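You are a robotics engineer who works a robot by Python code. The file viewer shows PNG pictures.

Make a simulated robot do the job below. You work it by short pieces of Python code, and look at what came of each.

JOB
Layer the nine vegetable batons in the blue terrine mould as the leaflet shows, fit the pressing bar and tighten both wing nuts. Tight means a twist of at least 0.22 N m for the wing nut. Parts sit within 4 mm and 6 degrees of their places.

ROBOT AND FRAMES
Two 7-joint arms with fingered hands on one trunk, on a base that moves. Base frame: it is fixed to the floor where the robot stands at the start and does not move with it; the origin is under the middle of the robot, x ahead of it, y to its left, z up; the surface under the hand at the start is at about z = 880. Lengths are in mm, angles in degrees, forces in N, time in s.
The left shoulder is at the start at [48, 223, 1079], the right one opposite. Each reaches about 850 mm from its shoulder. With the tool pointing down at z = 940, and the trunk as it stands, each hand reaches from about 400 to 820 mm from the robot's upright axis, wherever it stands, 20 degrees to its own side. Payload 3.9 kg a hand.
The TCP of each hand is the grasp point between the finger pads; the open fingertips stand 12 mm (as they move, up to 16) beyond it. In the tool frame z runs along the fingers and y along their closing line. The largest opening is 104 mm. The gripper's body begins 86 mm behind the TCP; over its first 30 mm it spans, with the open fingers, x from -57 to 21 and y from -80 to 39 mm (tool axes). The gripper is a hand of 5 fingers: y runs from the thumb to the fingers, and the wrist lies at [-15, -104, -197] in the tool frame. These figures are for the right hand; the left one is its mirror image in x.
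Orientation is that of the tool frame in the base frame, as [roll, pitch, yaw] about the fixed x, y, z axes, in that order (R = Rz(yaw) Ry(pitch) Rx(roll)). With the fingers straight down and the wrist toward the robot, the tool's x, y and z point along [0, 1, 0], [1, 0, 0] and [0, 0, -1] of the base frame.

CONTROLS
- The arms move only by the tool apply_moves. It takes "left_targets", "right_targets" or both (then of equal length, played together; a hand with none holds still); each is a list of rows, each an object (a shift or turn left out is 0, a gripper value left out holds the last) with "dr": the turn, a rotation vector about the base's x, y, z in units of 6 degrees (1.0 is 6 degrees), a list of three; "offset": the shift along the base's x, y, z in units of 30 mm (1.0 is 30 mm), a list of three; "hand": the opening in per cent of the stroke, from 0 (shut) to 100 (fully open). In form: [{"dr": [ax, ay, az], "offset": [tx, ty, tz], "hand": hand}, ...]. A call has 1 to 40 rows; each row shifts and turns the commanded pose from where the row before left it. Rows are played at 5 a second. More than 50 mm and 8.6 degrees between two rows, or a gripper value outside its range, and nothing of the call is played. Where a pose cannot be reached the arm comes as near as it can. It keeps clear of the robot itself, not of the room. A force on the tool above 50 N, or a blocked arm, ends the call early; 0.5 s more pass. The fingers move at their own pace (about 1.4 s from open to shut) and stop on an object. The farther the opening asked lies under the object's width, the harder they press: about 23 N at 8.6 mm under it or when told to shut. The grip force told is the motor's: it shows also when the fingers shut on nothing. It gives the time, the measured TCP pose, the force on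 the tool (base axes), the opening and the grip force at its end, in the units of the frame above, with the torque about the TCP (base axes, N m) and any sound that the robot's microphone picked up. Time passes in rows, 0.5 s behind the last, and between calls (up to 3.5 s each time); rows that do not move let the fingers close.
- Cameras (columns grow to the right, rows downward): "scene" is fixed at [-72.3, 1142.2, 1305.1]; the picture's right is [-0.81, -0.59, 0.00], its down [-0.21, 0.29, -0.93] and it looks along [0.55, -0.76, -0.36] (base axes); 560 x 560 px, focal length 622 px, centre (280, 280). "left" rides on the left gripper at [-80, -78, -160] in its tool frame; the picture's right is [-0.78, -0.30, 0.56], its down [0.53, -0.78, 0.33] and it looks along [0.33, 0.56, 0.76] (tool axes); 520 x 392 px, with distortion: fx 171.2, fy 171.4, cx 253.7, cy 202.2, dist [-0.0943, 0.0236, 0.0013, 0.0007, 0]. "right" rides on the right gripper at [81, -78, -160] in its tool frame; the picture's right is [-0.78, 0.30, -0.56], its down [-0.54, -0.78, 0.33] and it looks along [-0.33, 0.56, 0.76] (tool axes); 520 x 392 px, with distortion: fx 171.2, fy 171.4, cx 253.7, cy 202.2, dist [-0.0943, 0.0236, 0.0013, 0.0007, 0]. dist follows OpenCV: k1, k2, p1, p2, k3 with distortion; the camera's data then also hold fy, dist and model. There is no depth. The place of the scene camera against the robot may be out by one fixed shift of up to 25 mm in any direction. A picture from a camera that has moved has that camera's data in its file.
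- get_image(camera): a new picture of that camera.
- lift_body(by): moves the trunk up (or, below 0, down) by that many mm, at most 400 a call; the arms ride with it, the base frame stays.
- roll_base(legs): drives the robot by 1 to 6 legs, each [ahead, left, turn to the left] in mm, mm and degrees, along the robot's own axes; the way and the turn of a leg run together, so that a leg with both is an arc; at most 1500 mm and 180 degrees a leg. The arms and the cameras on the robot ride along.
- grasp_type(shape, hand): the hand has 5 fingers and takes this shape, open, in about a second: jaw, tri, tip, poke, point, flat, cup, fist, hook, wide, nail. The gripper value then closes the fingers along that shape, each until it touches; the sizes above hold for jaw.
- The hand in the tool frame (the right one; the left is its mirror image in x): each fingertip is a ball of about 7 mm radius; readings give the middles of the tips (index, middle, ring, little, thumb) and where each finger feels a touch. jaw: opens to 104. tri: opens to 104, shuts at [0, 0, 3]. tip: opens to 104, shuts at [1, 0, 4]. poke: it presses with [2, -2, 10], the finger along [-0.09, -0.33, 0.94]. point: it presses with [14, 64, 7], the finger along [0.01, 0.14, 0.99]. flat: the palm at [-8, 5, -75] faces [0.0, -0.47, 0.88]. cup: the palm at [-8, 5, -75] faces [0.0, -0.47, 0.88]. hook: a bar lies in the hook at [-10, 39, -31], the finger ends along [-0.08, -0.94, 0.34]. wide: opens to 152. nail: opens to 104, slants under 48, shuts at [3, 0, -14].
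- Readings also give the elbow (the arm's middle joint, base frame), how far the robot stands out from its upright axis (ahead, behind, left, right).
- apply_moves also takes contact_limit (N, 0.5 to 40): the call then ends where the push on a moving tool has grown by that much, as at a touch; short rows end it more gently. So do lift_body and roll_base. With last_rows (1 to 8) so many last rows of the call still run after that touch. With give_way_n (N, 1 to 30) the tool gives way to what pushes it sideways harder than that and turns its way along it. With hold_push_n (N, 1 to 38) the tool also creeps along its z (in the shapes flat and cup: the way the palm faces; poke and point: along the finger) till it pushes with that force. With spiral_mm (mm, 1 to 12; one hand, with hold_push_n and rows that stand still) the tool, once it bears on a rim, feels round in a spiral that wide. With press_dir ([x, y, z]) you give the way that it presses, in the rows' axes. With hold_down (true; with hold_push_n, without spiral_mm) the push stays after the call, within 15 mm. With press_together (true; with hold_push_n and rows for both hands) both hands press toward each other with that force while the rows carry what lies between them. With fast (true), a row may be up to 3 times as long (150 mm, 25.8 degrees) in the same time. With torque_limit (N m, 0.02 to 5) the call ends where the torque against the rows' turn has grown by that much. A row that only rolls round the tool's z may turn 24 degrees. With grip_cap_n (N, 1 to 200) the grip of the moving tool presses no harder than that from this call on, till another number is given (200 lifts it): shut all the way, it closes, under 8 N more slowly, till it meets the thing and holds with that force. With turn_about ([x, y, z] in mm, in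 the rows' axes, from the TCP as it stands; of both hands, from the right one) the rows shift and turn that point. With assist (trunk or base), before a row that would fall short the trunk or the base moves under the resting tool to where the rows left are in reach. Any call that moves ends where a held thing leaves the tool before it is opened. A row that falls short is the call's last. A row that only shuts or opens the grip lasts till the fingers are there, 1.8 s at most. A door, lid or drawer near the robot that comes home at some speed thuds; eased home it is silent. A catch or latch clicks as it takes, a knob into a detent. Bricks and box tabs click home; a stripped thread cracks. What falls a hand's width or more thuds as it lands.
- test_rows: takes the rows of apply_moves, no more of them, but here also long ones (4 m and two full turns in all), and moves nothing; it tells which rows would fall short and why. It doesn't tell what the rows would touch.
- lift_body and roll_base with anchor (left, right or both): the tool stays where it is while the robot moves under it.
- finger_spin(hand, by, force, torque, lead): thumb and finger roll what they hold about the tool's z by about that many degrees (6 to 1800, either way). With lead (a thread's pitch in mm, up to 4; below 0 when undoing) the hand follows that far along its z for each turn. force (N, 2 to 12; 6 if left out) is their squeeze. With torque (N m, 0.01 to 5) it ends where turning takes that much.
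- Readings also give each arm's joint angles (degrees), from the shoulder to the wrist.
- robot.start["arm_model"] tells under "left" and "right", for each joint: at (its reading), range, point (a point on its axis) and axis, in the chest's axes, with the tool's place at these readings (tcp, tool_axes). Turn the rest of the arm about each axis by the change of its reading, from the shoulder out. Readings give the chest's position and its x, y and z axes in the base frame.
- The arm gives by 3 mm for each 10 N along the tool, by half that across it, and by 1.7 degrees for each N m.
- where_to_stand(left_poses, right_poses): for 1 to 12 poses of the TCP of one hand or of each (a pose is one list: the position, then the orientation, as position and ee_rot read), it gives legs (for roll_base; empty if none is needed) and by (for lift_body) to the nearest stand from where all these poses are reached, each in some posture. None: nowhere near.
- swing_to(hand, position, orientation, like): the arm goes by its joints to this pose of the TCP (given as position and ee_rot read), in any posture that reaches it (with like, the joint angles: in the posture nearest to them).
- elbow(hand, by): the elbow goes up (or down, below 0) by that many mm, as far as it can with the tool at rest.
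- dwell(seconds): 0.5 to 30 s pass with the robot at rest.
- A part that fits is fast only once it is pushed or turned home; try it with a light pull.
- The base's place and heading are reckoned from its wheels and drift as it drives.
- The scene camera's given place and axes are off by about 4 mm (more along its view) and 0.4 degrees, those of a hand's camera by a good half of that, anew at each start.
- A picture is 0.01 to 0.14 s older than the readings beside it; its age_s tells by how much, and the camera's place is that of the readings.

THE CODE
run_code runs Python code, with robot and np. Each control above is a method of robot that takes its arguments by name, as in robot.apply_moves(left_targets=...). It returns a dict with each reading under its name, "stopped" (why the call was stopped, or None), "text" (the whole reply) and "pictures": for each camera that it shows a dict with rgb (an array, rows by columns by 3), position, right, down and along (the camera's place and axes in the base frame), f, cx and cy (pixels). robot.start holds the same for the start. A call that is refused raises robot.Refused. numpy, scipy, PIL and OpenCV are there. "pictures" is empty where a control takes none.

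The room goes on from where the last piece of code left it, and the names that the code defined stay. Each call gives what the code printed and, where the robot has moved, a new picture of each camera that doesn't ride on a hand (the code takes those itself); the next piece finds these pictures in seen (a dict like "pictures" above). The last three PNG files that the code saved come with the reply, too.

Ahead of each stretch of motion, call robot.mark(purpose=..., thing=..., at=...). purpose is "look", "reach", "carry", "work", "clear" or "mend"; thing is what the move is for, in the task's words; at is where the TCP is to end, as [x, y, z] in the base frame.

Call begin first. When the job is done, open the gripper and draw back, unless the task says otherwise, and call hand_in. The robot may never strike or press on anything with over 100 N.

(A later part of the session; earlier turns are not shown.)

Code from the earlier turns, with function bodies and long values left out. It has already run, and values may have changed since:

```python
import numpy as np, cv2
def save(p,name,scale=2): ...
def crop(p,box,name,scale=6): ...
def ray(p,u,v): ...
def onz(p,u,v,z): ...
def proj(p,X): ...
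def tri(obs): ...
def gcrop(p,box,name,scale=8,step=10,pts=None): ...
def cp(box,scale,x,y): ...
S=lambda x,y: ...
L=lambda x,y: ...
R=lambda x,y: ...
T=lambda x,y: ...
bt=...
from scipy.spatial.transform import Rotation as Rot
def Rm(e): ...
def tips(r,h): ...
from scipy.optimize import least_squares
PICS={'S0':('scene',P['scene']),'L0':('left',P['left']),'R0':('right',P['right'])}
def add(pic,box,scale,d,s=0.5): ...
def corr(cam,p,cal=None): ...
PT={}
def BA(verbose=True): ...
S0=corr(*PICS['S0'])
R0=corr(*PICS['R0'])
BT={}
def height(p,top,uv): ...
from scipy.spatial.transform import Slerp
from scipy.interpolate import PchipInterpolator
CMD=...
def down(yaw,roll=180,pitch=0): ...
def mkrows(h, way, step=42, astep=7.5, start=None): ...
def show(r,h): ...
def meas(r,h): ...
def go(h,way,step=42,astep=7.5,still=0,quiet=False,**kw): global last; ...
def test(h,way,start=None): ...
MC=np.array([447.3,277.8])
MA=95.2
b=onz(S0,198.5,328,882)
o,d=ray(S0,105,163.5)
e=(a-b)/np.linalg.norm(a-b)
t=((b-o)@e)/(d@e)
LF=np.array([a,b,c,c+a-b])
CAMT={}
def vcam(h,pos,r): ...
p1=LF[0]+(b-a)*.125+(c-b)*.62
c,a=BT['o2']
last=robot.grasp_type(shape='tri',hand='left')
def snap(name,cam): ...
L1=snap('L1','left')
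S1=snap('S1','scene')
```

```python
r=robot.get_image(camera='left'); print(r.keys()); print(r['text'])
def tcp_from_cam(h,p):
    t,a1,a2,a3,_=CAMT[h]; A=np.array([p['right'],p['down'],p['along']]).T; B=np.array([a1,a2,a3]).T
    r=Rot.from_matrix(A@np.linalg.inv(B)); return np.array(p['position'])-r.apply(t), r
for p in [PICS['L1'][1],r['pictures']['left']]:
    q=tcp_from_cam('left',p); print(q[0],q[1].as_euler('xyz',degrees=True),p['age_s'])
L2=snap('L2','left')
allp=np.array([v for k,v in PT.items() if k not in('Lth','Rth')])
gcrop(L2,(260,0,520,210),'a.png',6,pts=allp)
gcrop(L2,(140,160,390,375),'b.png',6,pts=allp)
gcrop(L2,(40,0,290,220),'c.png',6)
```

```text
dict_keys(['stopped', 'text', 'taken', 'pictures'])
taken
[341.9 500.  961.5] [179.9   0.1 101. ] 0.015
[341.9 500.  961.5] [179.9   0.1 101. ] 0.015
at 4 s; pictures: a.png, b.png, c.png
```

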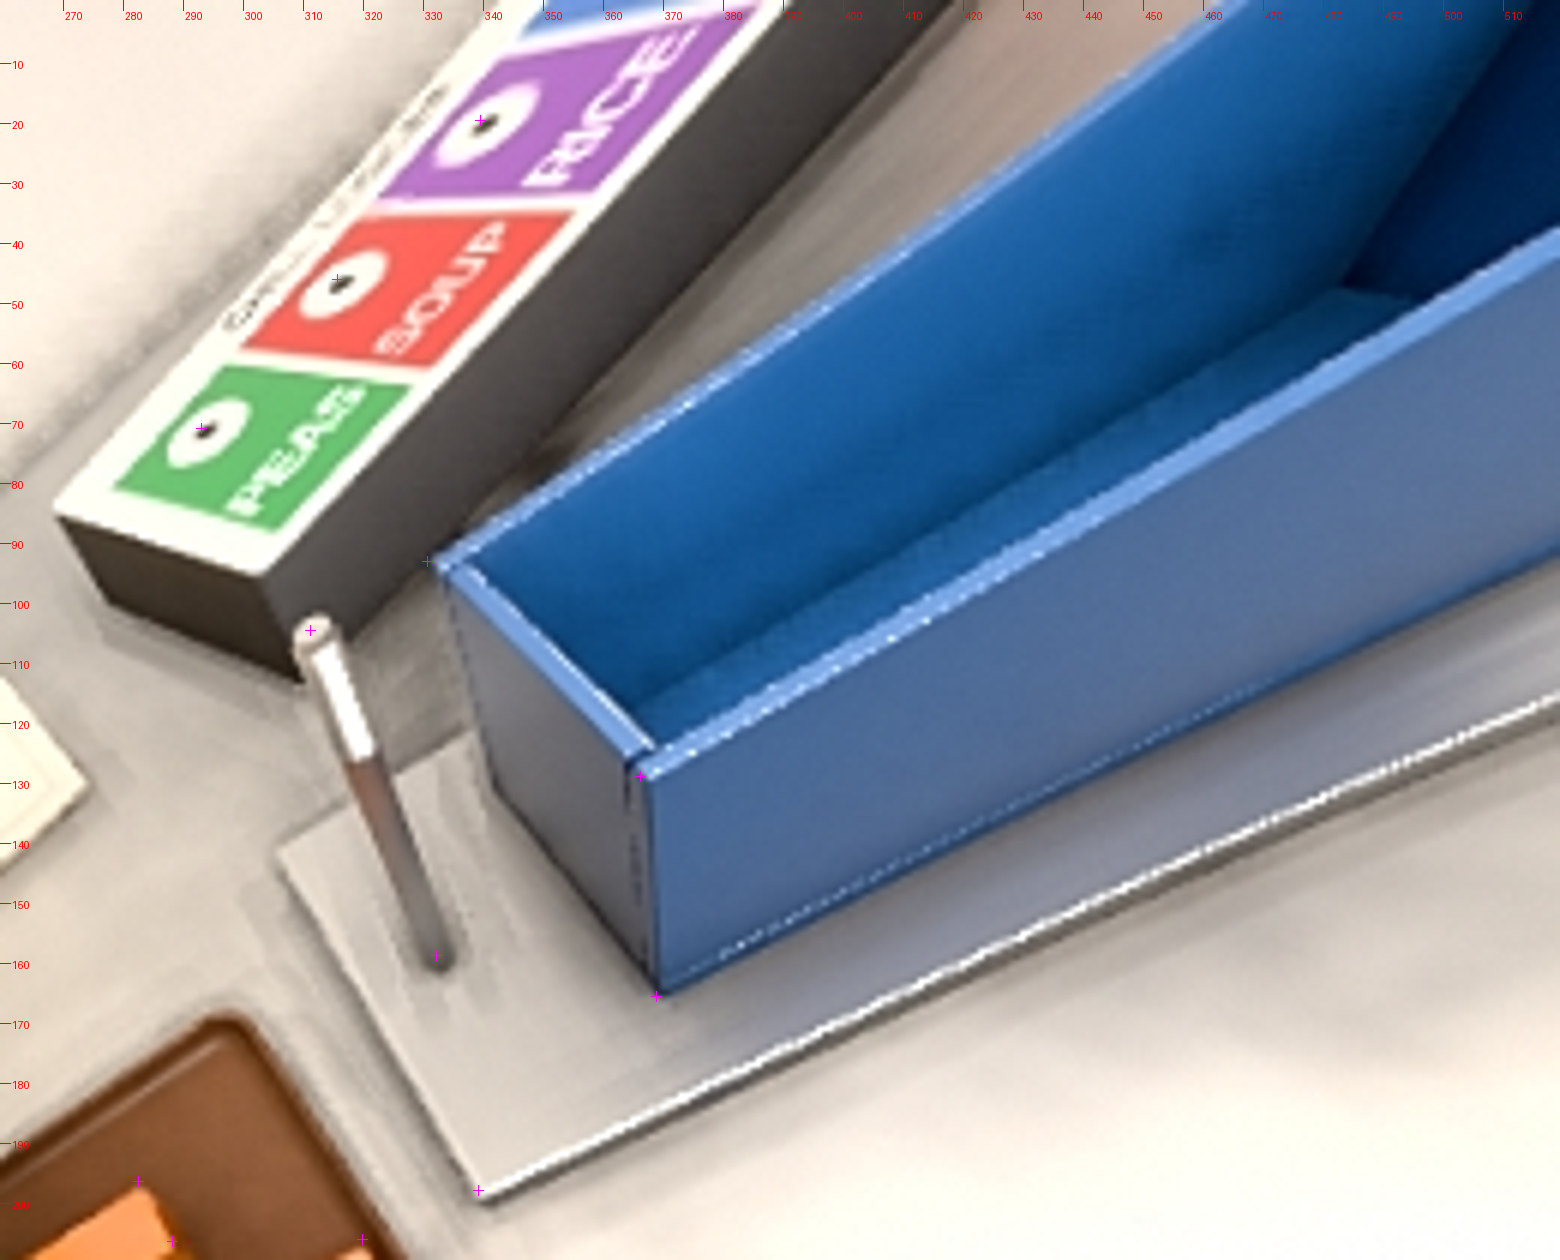

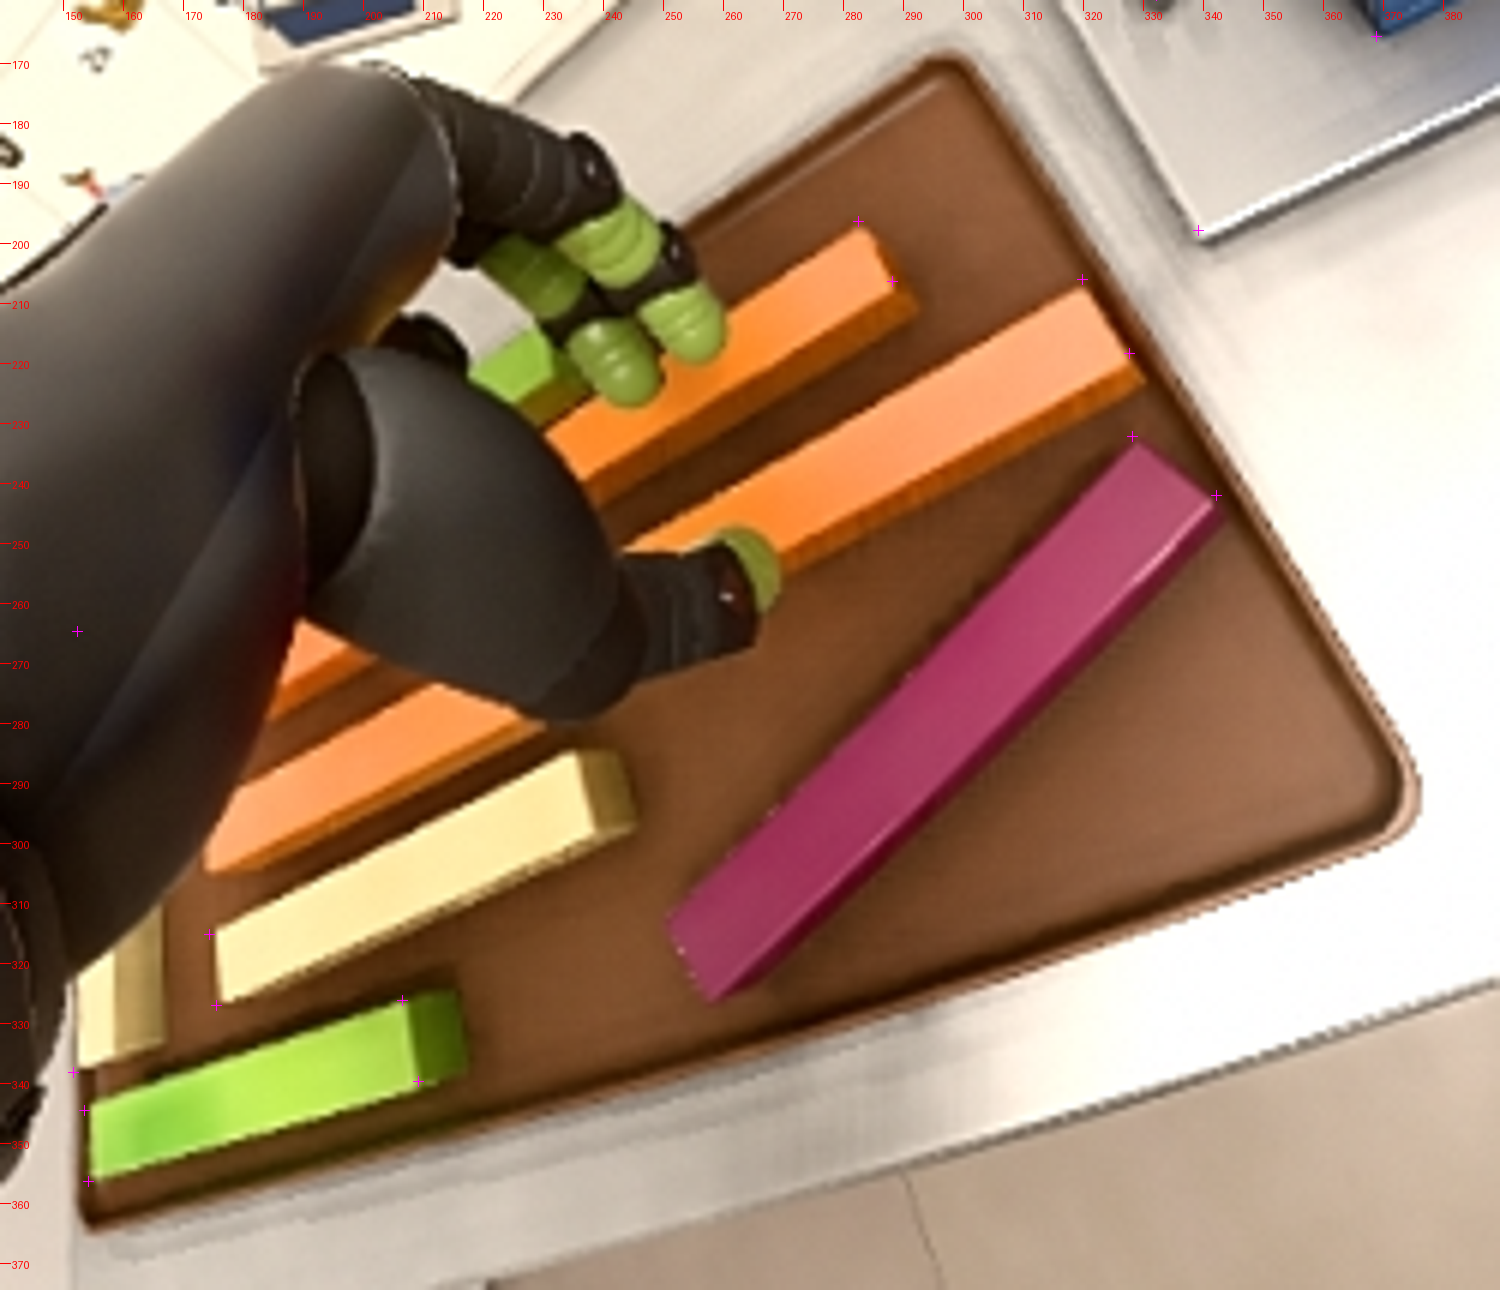

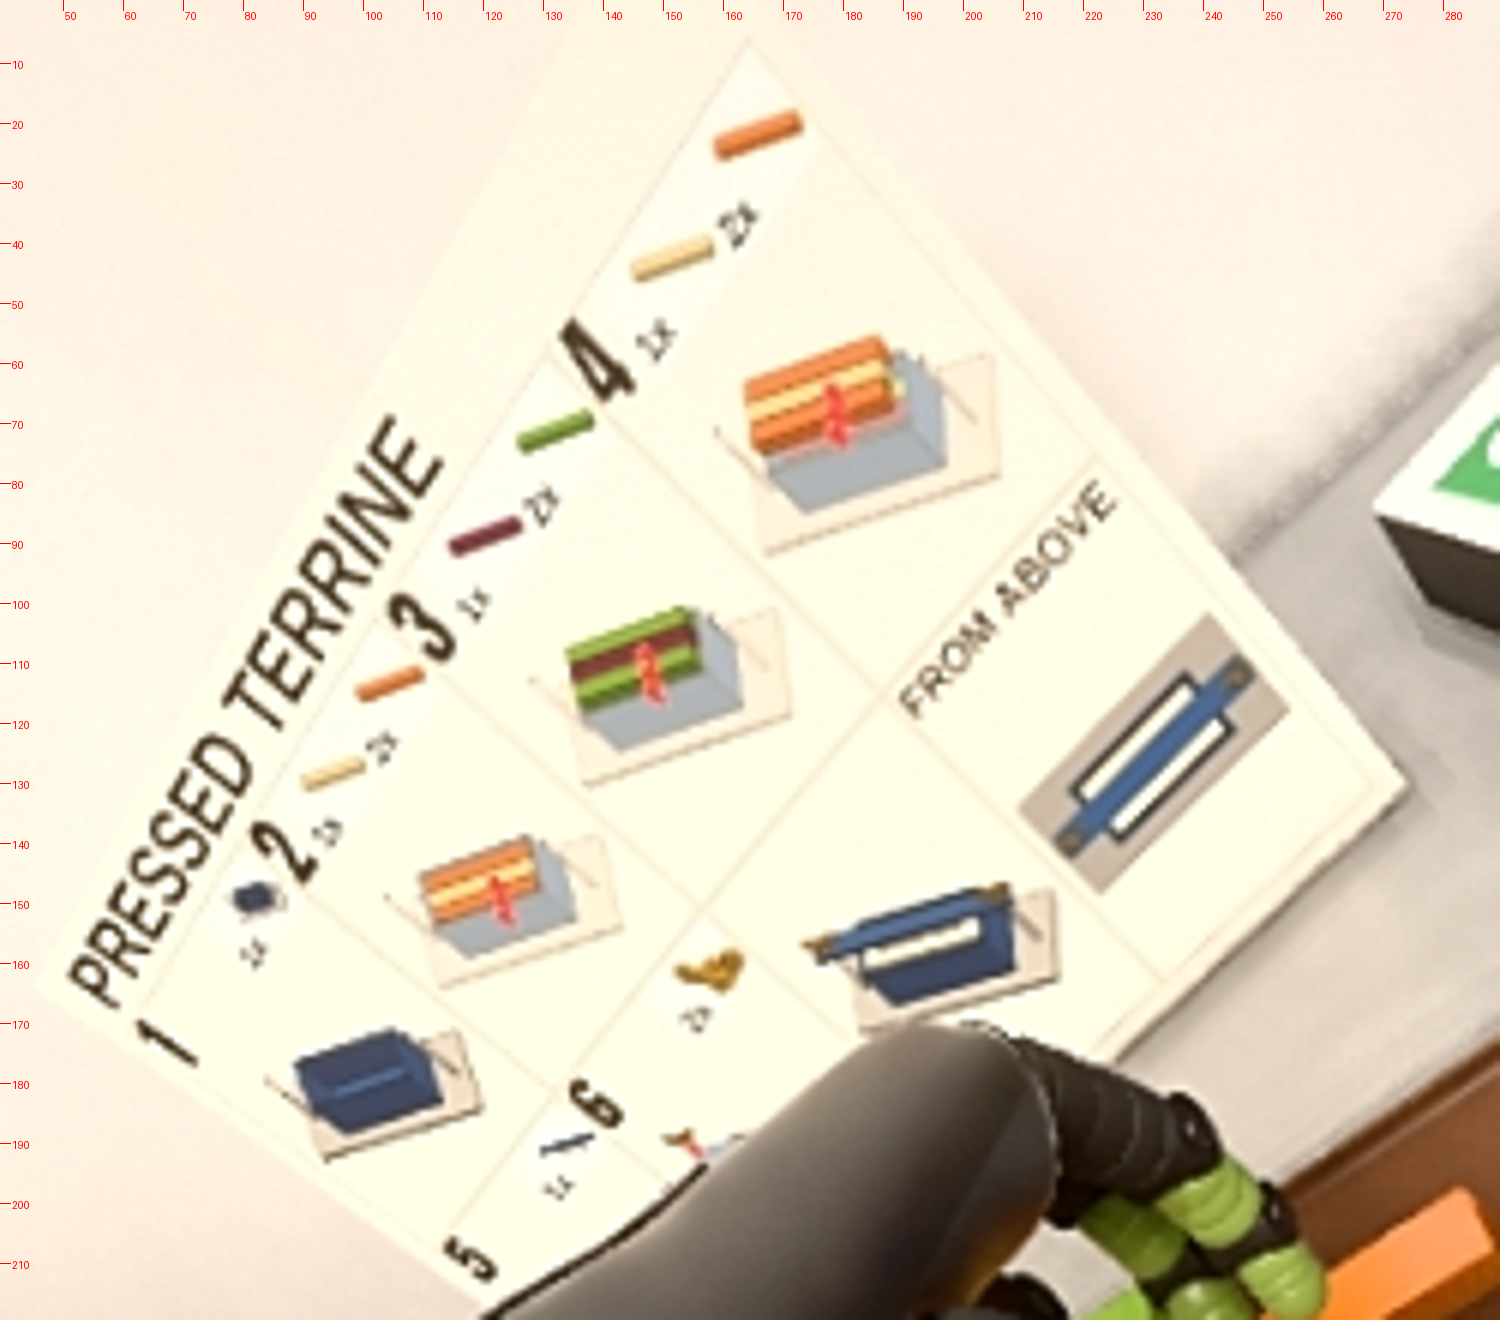

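```python
add('L2',(260,0),6,{'peas':(206,431),'soup':(341,284),'rice':(485,124),'stud+':(313,633),'++':(434,565),'-+':(644,779),'b-+':(660,996),'p-+':(483,1196),'sb+':(438,957)},0.4)
add('L2',(140,160),6,{'o1a':(861,225),'o1b':(895,281),'o2a':(1082,284),'o2b':(1131,355),'pa':(1136,441),'pb':(1215,501),'g2a':(406,1000),'g2b':(421,1084),'g2c':(93,1181),'g2d':(89,1105),'y1c':(220,1005),'y1d':(215,932),'y1a':(577,749),'y1b':(592,830),'pd':(664,921),'pc':(709,1000)},0.45)
add('S0',(70,325),5,{'y1a':(1113,359),'y1b':(1185,376),'pd':(1288,375),'pc':(1366,376)},0.5)
BA()
L2=corr(*PICS['L2'])
for q in [(470,566),(660,746),(434,565),(644,779)]: print(onz(L2,*cp((260,0),6,*q),964.5))
print('floor corner',[onz(L2,*cp((260,0),6,1340,287),z) for z in (894,897,900)])
AM=robot.start['arm_model']
def fk(h,q,r=None):
    r=r or last; m=AM[h]; Tt=np.eye(4); pts=[]
    for i in range(7):
        a=np.array(m['axis'][i]);a/=np.linalg.norm(a);p=np.array(m['point'][i]); pts.append((Tt@np.r_[p,1])[:3])
        Q=Rot.from_rotvec(a*np.radians(q[i]-m['at'][i])).as_matrix(); M=np.eye(4);M[:3,:3]=Q;M[:3,3]=p-Q@p; Tt=Tt@M
    C=np.array(r['chest axes']).T; c=np.array(r['chest position'])
    return c+C@(Tt@np.r_[m['tcp'],1])[:3], C@Tt[:3,:3]@np.array(m['tool_axes']).T, c+np.array(pts)@C.T
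p,M,pts=fk('left',last['left_joint angles']); print(p,M,pts)
def ik(h,pos,rot,q0,ez=None):
    rg=np.array(AM[h]['range'])
    def f(q):
        p,M,pts=fk(h,q); r=[p-pos,np.degrees((Rot.from_matrix(M)*rot.inv()).as_rotvec())*3,(q-q0)*.002]
        if ez is not None: r.append([(pts[3][2]-ez)*.05])
        return np.concatenate(r)
    s=least_squares(f,np.clip(q0,rg[:,0]+1e-3,rg[:,1]-1e-3),bounds=(rg[:,0],rg[:,1])); return s.x,np.linalg.norm(s.fun[:6]),fk(h,s.x)[2]
for pos,y in [([346,504,902],101),([447,278,945],95),([224,717,902],101),([304,807,902],191),([304,807,902],11)]:
    for ez in (None,900,1000,1100,1200):
        q,e,pts=ik('left',np.array(pos),down(y),np.array(last['left_joint angles']),ez); print(pos,y,ez,np.round(q),round(e,1),pts[3],pts[5])
```

```text
rms 0.3623661944977508 {'scene': [-15.76, 4.81, 13.94, 0.28, 0.22, 0.03], 'left': [0.54, -0.02, 0.06, -0.14, 0.35, -0.1], 'right': [-0.44, -0.52, 1.07, 0.03, 0.05, 0.09]}
++ [476.6 362.8 963.4]
+- [490.9 198.  963.6]
-+ [403.  356.1 964. ]
-- [419.3 190.7 963.8]
Lth [ 177.8  284.5 1251.2]
Rth [ 374.8   43.3 1195.2]
b-+ [402.7 355.5 893.6]
b-- [417.4 191.9 891.7]
fish [708.6 219.3 930.4]
g2a [246.4 645.3 903.9]
g2b [228.  641.6 903.4]
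g2c [200.3 789.2 903.6]
g2d [218.9 793.6 903.9]
h+ [ 535.1 -115.7  908.4]
h- [ 583.8 -341.8  908.6]
nutA [471.9  93.7 892.5]
nutB [713.  -19.2 889.1]
o1a [405.2 476.6 903.7]
o1b [387.3 472.1 903. ]
o2a [369.5 431.3 904.2]
o2b [351.  427.  903.5]
p-+ [375.8 405.  890.4]
p-- [400.2 137.4 890.3]
pa [333.9 431.9 903.6]
pb [318.3 421.6 903.2]
pc [243.6 551.6 903.9]
pd [259.8 561.6 903.2]
peas [630.8 382.2 930.4]
rice [682.4 273.6 930.6]
sb+ [437.5 391.8 891.7]
sb- [457.4 162.2 890.3]
soup [656.9 327.8 930.3]
stud+ [436.6 392.2 996.3]
stud- [457.8 162.  994.3]
y1a [299.5 581.5 903.5]
y1b [280.3 578.4 904.1]
y1c [246.4 725.6 904. ]
y1d [265.7 729.7 903.7]
y2c [228.3 803.  904.1]
y2d [375.2 830.7 903.5]
[469.2 358.1 964.5]
[407.3 351.6 964.5]
[475.  363.1 964.5]
[402.6 356.3 964.5]
floor corner [array([489.2, 198.2, 894. ]), array([486.5, 201. , 897. ]), array([483.7, 203.7, 900. ])]
[344.2 498.3 964.7] [[-0.2  1.   0. ]
 [ 1.   0.2 -0. ]
 [-0.   0.  -1. ]] [[  48.6  155.1 1079.6]
 [  48.6  224.6 1079.6]
 [  38.6  311.7 1035. ]
 [  30.   522.3  942.7]
 [ 100.7  525.9 1011.7]
 [ 237.8  493.3 1161.4]
 [ 270.6  499.6 1117.6]]
[346, 504, 902] 101 None [-10.  54.  51. 123.  62. -95.  12.] 0.0 [  7.5 499.7 905.5] [ 240.5  498.8 1099.2]
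[346, 504, 902] 101 900 [ -8.  53.  51. 123.  61. -96.  11.] 0.0 [ 12.2 496.8 900. ] [ 240.5  498.8 1099.2]
[346, 504, 902] 101 1000 [-45.  65.  69. 123.  72. -75.  21.] 0.0 [ -44.2  529.1 1000. ] [ 240.5  498.8 1099.2]
[346, 504, 902] 101 1100 [-66.  67.  83. 123.  75. -66.  23.] 0.1 [ -55.6  533.9 1045.9] [ 240.6  498.8 1099.3]
[346, 504, 902] 101 1200 [-66.  67.  83. 123.  75. -66.  23.] 0.2 [ -55.4  534.  1045.9] [ 240.8  498.7 1099.4]
[447, 278, 945] 95 None [-40. 112.  55. 130.  70. -69.  69.] 0.0 [ 156.7  523.1 1162.5] [ 341.6  283.8 1142.2]
[447, 278, 945] 95 900 [-66. 108.  85. 130.  68. -78.  65.] 0.3 [ 165.7  529.4 1112.2] [ 341.3  284.2 1142.1]
[447, 278, 945] 95 1000 [-66. 108.  85. 130.  68. -78.  65.] 0.1 [ 165.9  529.3 1112.3] [ 341.4  284.  1142.1]
[447, 278, 945] 95 1100 [-66. 108.  85. 130.  68. -78.  65.] 0.0 [ 166.2  529.2 1112.3] [ 341.5  283.9 1142.2]
[447, 278, 945] 95 1200 [-27. 116.  40. 130.  72. -62.  72.] 0.0 [ 150.9  512.2 1200. ] [ 341.6  283.8 1142.2]
[224, 717, 902] 101 None [-15.  55.  80.  85.  66. -99. -33.] 0.0 [-14.1 505.2 921.5] [ 118.6  711.8 1099.3]
[224, 717, 902] 101 900 [   2.   53.   78.   85.   53. -109.  -38.] 0.0 [ 35.5 499.  900.1] [ 118.6  711.8 1099.3]
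[224, 717, 902] 101 1000 [-53.  58.  87.  85.  89. -78. -28.] 0.0 [-87.1 512.6 999.9] [ 118.6  711.8 1099.3]
[224, 717, 902] 101 1100 [-66.  58.  90.  85.  97. -70. -28.] 0.1 [-101.   513.2 1035. ] [ 118.6  711.8 1099.3]
[224, 717, 902] 101 1200 [-66.  58.  90.  85.  97. -70. -28.] 0.2 [-100.9  513.3 1035. ] [ 118.8  711.9 1099.4]
[304, 807, 902] 191 None [-11.  82.  35.  68.  41. -90.  70.] 0.0 [  53.2  550.4 1040.5] [ 309.2  701.5 1099.2]
[304, 807, 902] 191 900 [ 46.  49.  43.  68. -23. -97.  31.] 0.1 [188.3 481.  929.8] [ 309.2  701.4 1099.1]
[304, 807, 902] 191 1000 [ 11.  74.  27.  68.  27. -96.  62.] 0.0 [  71.3  542.1 1000. ] [ 309.2  701.5 1099.2]
[304, 807, 902] 191 1100 [-66.  86.  79.  68.  51. -85.  75.] 0.0 [  46.4  552.7 1074.8] [ 309.3  701.5 1099.2]
[304, 807, 902] 191 1200 [-66.  86.  79.  68.  51. -85.  75.] 0.2 [  46.6  552.7 1074.8] [ 309.4  701.7 1099.3]
[304, 807, 902] 11 None [ 100.   73.  -41.    7.   60. -110. -142.] 64.0 [ 158.5  533.2 1098.5] [ 260.2  818.1 1116. ]
[304, 807, 902] 11 900 [  97.   72.  -27.    8.   49. -110. -142.] 64.0 [ 157.8  533.5 1096.8] [ 260.1  818.2 1115.7]
[304, 807, 902] 11 1000 [  98.   72.  -29.    8.   50. -110. -142.] 64.0 [ 158.1  533.4 1097.6] [ 260.1  818.2 1115.9]
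[304, 807, 902] 11 1100 [  99.   72.  -32.    7.   53. -110. -142.] 64.0 [ 158.5  533.2 1098.5] [ 260.2  818.1 1116. ]
[304, 807, 902] 11 1200 [  99.   72.  -28.    7.   48. -110. -142.] 64.0 [ 158.9  533.  1099.3] [ 260.2  818.1 1116.1]
at 4 s; pictures: none, as the robot has not moved
```

```python
def batons():
    S0=corr(*PICS['S0'])
    for k,c in bt.items():
        X=np.array([onz(S0,*T(*q),903.7) for q in c])
        e=[X[(i+1)%4]-X[i] for i in range(4)]; n=[np.linalg.norm(v) for v in e]
        i=int(np.argmax(n)); d=e[i]-e[(i+2)%4]; a=np.degrees(np.arctan2(d[1],d[0]))%180
        BT[k]=(X.mean(0),a); print(k,X.mean(0),round(a,1),np.round(n,1))
batons()
c,a=BT['o2']
go('left',[([c[0],c[1],922],down(a),29)],step=25)
L3=snap('L3','left'); print(tcp_from_cam('left',PICS['L3'][1])[0], last['left_elbow'])
```

```text
g1 [393.8 653.3 903.7] 101.0 [ 18.9 149.7  17.6 152.6]
o1 [380.4 549.1 903.7] 101.7 [ 19.3 150.9  19.4 152.2]
o2 [345.9 503.1 903.7] 101.2 [ 18.3 150.2  19.7 153.1]
p [289.  491.9 903.7] 120.0 [ 19.5 148.9  19.2 150.4]
o3 [342.7 706.  903.7] 101.0 [ 18.9 150.5  18.5 150.7]
o4 [306.6 663.4 903.7] 102.0 [ 19.6 150.5  18.9 150.7]
y1 [273.1 653.6 903.7] 102.9 [ 19.5 151.2  19.6 151.7]
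g2 [223.4 717.4 903.7] 100.6 [ 18.9 149.9  18.9 150.9]
y2 [303.8 807.2 903.7] 11.0 [149.   19.6 149.   19.5]
t 5.1 stopped None
  left_position [344.4, 500.2, 921.4]
  left_ee_rot [179.8, 0.2, 101.0]
  left_force [-0.3, 0.5, -0.2]
  left_moment [0.01, 0.02, 0.01]
  left_finger_gap 30.2
  left_gripper_force 0.0
  left_shape tri
  left_fingertips [[-9.1, 22.1, 3.8], [9.0, 21.6, 4.3], [24.1, -6.9, -54.4], [37.2, -8.6, -62.4], [0.1, -23.3, 3.3]]
  left_joint angles [-7.9, 56.6, 52.1, 124.1, 64.3, -97.7, 14.1]
  left joints allow a turn about the tool's z of [190.0, -140.0]
  rows 2 cmd [345.9 503.1 922. ] err [-1.5 -2.9 -0.6]
[343.8 499.5 920.8] [14.8, 504.1, 913.3]
at 5 s; pictures: scene
```

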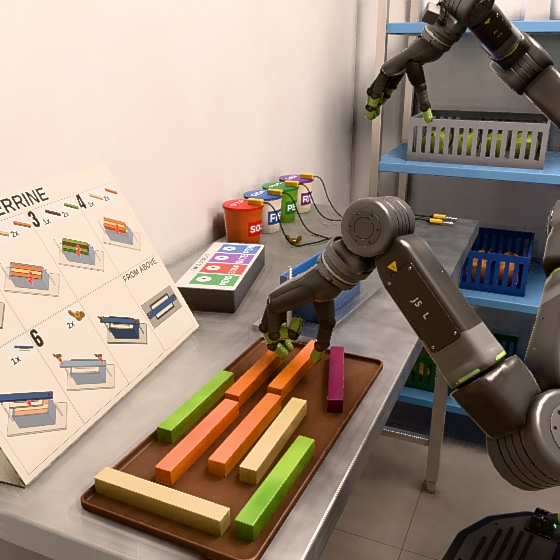

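```python
def sync(h):
    p=robot.get_image(camera=h)['pictures'][h]; q=tcp_from_cam(h,p); m=meas(last,h)
    CMD[h]=[(q[0]+m[0])/2 if np.linalg.norm(q[0]-m[0])<1.5 else q[0], q[1]]; return CMD[h]
def act(h,rows,quiet=False,**kw):
    global last
    last=robot.apply_moves(**{h+'_targets':rows},**kw)
    if not quiet: show(last,h)
    return last
sync('left')
rows,end=mkrows('left',[([c[0],c[1],902],down(a),29)],step=11)
act('left',rows+[{'offset':[0,0,0]}],contact_limit=6)
L4=snap('L4','left');S4=snap('S4','scene')
gcrop(L4,(170,150,370,330),'a.png',6,pts=tips(last,'left')); gcrop(S4,(230,290,370,410),'b.png',8,pts=tips(last,'left'))
```

```text
t 7.0 stopped stopped in row 3 (left hand): the force on the tool changed by as much as was asked; the commanded pose now lies on the row's line, as far along as the tool got
  left_position [348.7, 503.8, 905.9]
  left_ee_rot [179.4, -0.3, 101.6]
  left_force [-0.7, 0.3, 2.8]
  left_moment [0.02, -0.04, 0.06]
  left_finger_gap 30.6
  left_gripper_force 0.0
  left_shape tri
  left_fingertips [[-9.1, 22.1, 3.8], [9.1, 23.4, 4.4], [24.1, -6.9, -54.4], [37.2, -8.6, -62.4], [0.1, -23.3, 3.3]]
  left_touch [None, [7.4, 36.8, 1.7], None, None, None]
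  left_joint angles [-8.9, 54.8, 51.0, 123.5, 61.6, -95.4, 12.8]
  left joints allow a turn about the tool's z of [110.0, -180.0]
  stopped in row 3 (left hand) the force on the tool changed by as much as was asked; the commanded pose now lies on the row's line, as far along as the tool got
at 7 s; pictures: scene, a.png, b.png
```

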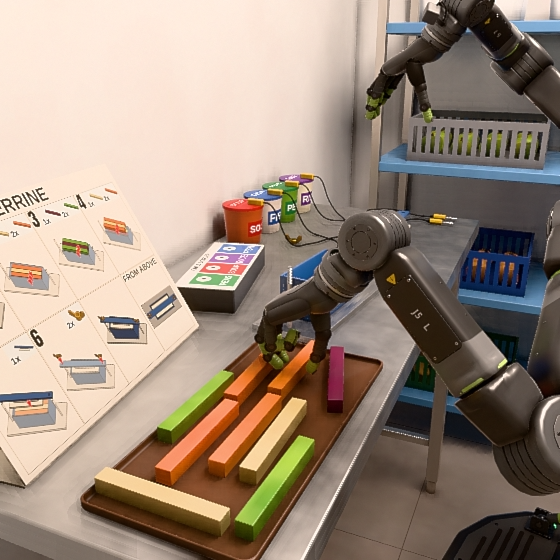

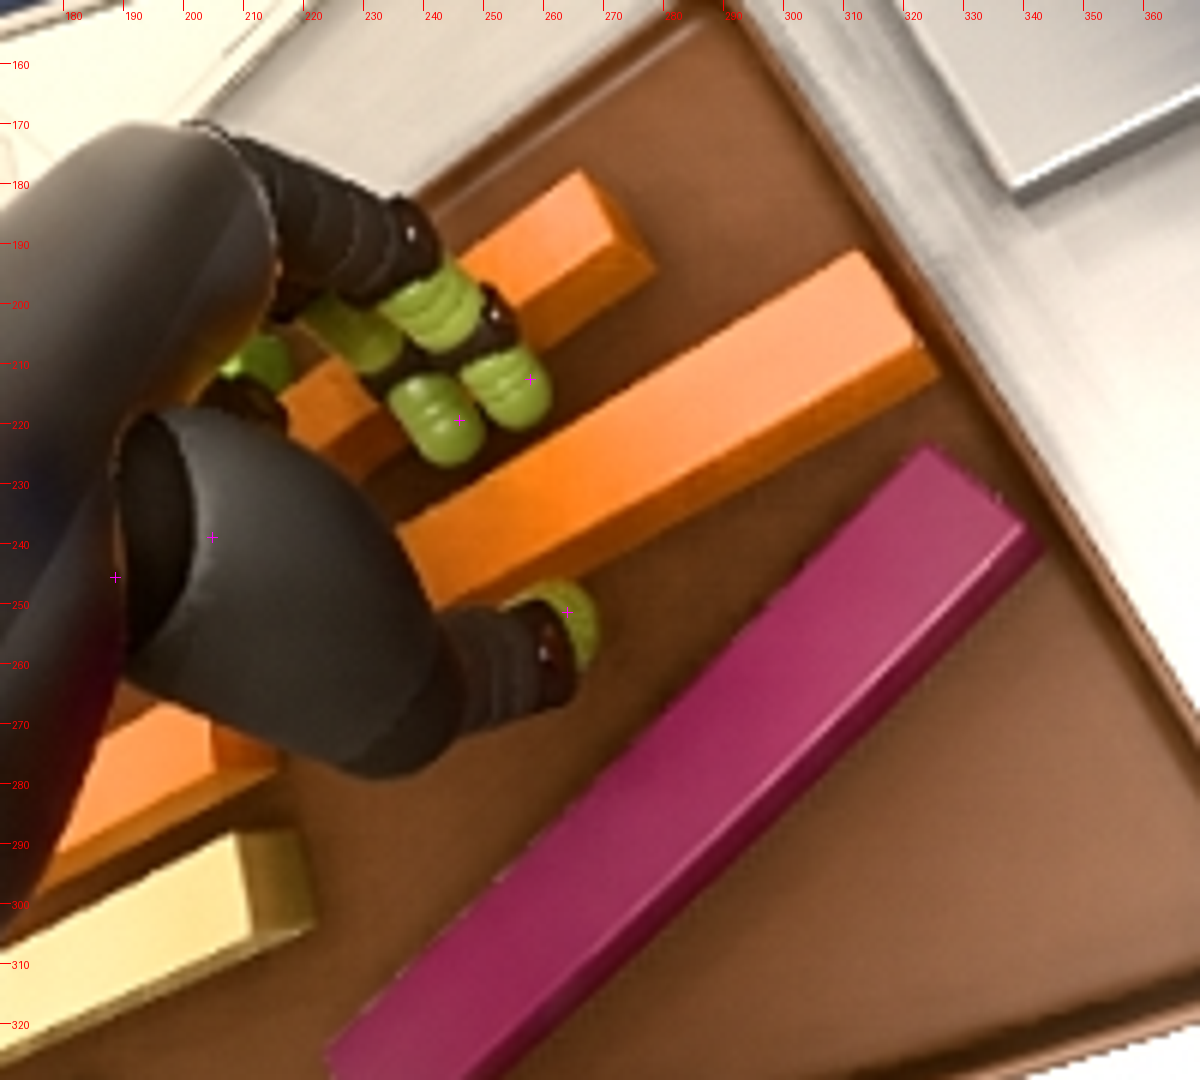

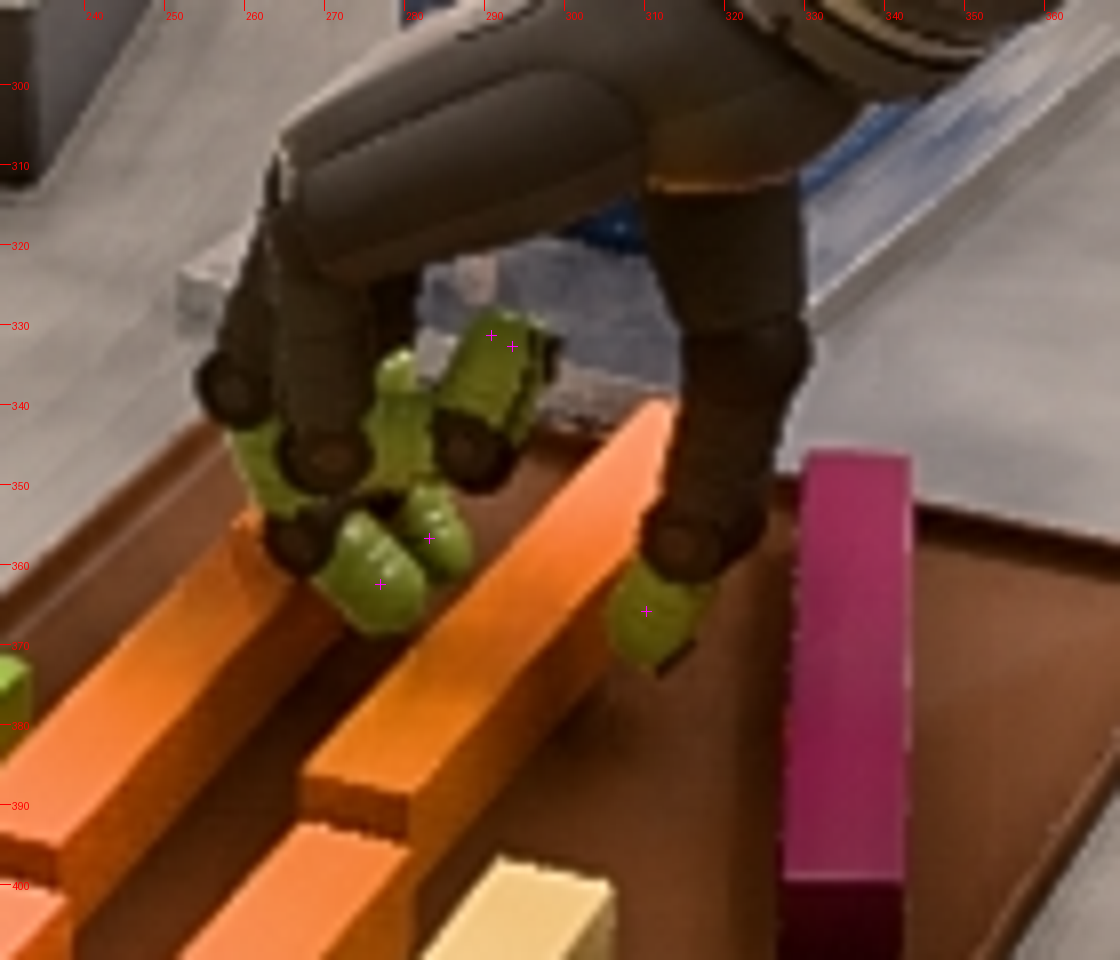

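```python
print(sync('left')[0])
def uv(a): a=np.radians(a); return np.array([np.sin(a),-np.cos(a),0]),np.array([np.cos(a),np.sin(a),0])
u,v=uv(a)
tgt=np.array([c[0],c[1],902.])-u*1.0
rows,end=mkrows('left',[(tgt+[0,0,3],down(a),26),(tgt,None,26)],step=11)
act('left',rows+[{'offset':[0,0,0]}],contact_limit=6)
if last['stopped'] is None:
    act('left',[{'hand':0}],grip_cap_n=8)
L4=snap('L4','left');S4=snap('S4','scene')
gcrop(L4,(170,150,370,330),'a.png',6,pts=tips(last,'left')); gcrop(S4,(230,290,370,410),'b.png',8,pts=tips(last,'left'))
```

```text
[346.7 505.5 904.5]
t 7.9 stopped None
  left_position [345.6, 503.9, 902.9]
  left_ee_rot [179.9, -0.2, 101.1]
  left_force [-0.9, 0.1, 1.0]
  left_moment [-0.01, 0.01, -0.03]
  left_finger_gap 26.2
  left_gripper_force 0.0
  left_shape tri
  left_fingertips [[-9.3, 21.1, 3.8], [9.1, 20.6, 4.2], [24.1, -6.9, -54.4], [37.2, -8.6, -62.4], [0.5, -21.6, 2.7]]
  left_touch [None, [7.6, 40.1, -1.6], None, None, None]
  left_joint angles [-9.1, 54.5, 51.0, 123.7, 62.1, -95.7, 12.5]
  left joints allow a turn about the tool's z of [120.0, -180.0]
t 9.2 stopped None
  left_position [345.7, 504.0, 902.4]
  left_ee_rot [180.0, -0.2, 101.1]
  left_force [0.2, -0.3, 0.2]
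  left_mean force [-0.06, -0.19, 0.15]
  left_moment [-0.02, 0.02, 0.01]
  left_finger_gap 16.7
  left_gripper_force 8.1
  left_shape tri
  left_fingertips [[-10.0, 16.4, 3.9], [8.9, 16.0, 4.3], [25.4, -7.8, -60.5], [36.4, -7.6, -67.4], [0.0, -15.2, 3.5]]
  left_touch [[-8.6, 11.4, 3.7], [8.8, 10.5, 4.3], None, None, [0.3, -8.8, 3.3]]
  left_joint angles [-9.1, 54.5, 51.0, 123.7, 62.1, -95.6, 12.6]
  left joints allow a turn about the tool's z of [120.0, -180.0]
at 9 s; pictures: scene, a.png, b.png
```

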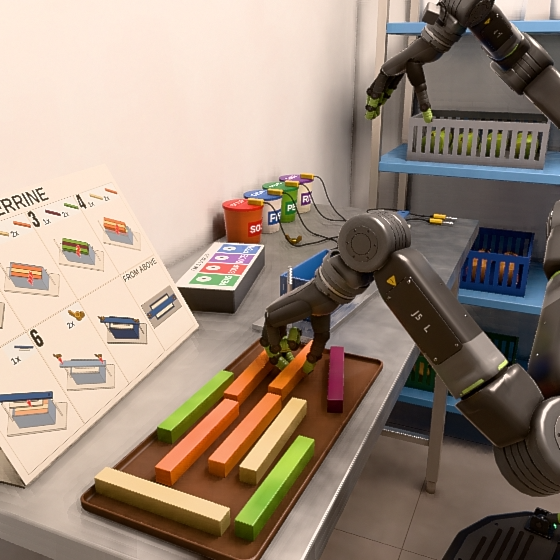

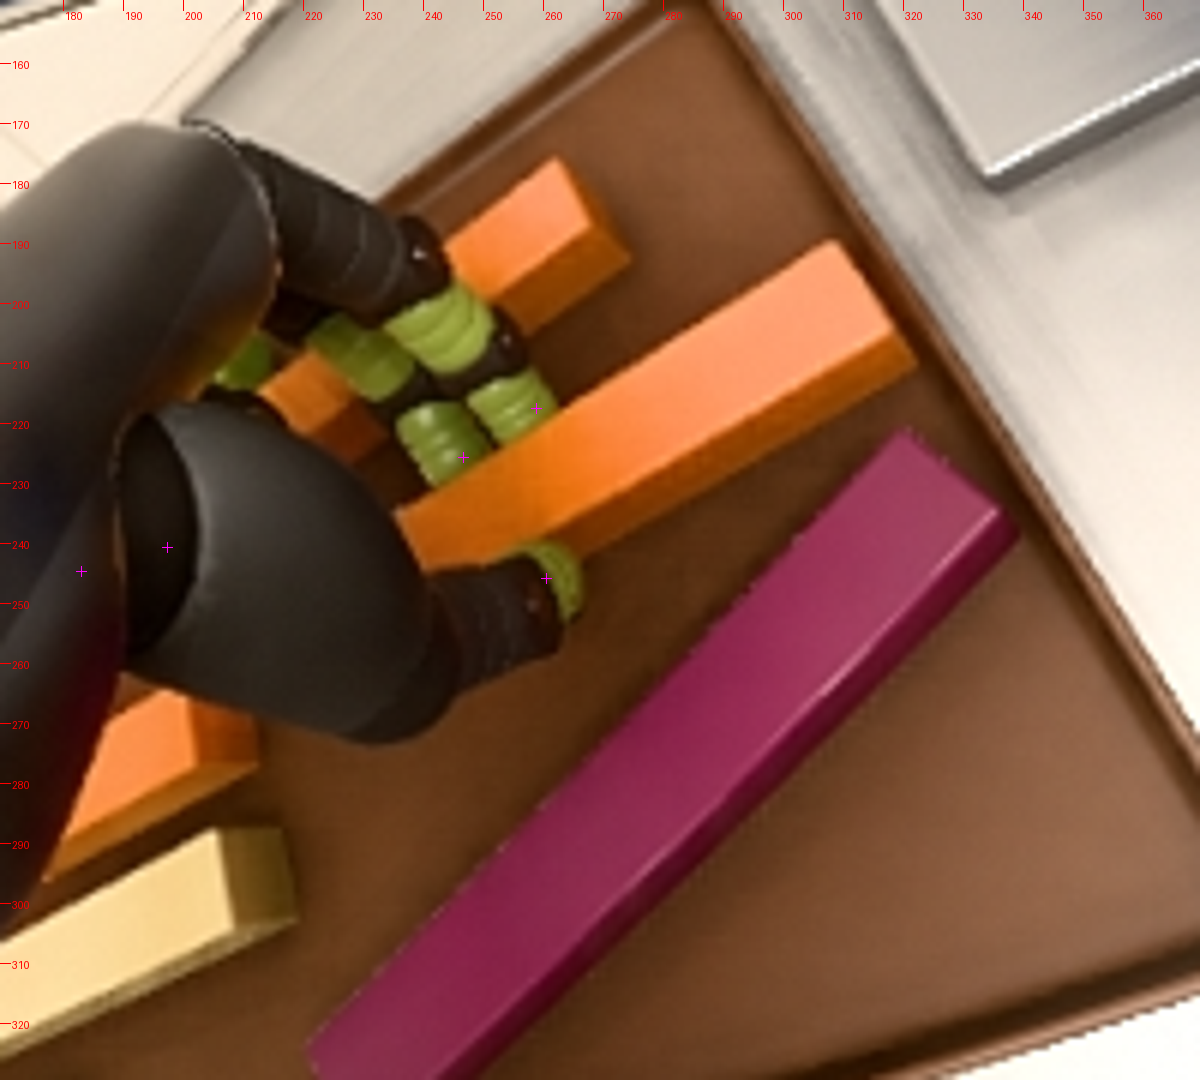

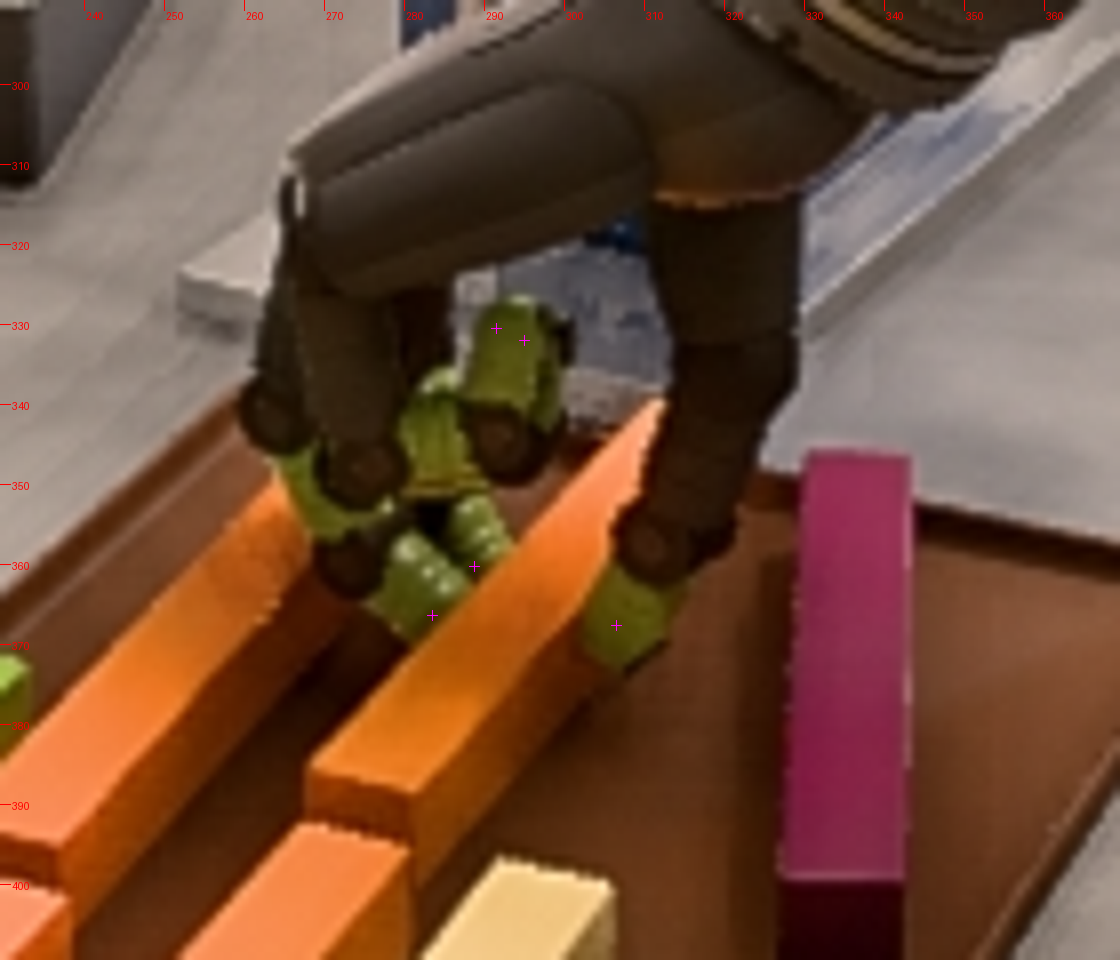

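```python
MC=np.array([447.3,277.0,0]); MA=95.25; MU,MV=uv(MA)
def slot(s,z): return MC+MU*s+np.array([0,0,z])
robot.mark(purpose='carry',thing='orange baton',at=slot(19.7,977).tolist())
p0=sync('left')[0]
go('left',[(p0+[0,0,35],None,None,20),([375,450,1015],down(99)),([450,320,1028],down(MA)),(slot(19.7,990),down(MA),None,22)],still=1)
print(last['left_elbow'],sync('left')[0])
L5=snap('L5','left');S5=snap('S5','scene');R5=snap('R5','right')
save(L5,'a.png',3); gcrop(S5,(240,160,400,340),'b.png',8); gcrop(R5,(0,90,200,265),'c.png',7)
```

```text
t 12.1 stopped stopped in row 13 (left hand): the held thing left the tool; the commanded pose is now the measured one
  left_position [462.2, 290.5, 1016.7]
  left_ee_rot [-179.9, 0.4, 95.5]
  left_force [-0.7, -0.2, -0.4]
  left_moment [0.01, 0.0, -0.01]
  left_finger_gap 4.6
  left_gripper_force 0.0
  left_shape tri
  left_fingertips [[-9.0, 11.0, 3.5], [8.9, 9.2, 4.0], [25.8, -6.3, -56.1], [35.4, -7.9, -61.7], [0.4, -8.0, 3.0]]
  left_joint angles [-16.0, 121.1, 37.7, 121.0, 87.9, -62.5, 60.6]
  left joints allow a turn about the tool's z of [170.0, -110.0]
  stopped in row 13 (left hand) the held thing left the tool; the commanded pose is now the measured one
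  rows 13 cmd [ 462.2  290.5 1016.7] err [0. 0. 0.]
[135.7, 497.2, 1239.2] [ 462.2  289.4 1013.9]
at 12 s; pictures: scene, a.png, b.png, c.png
```

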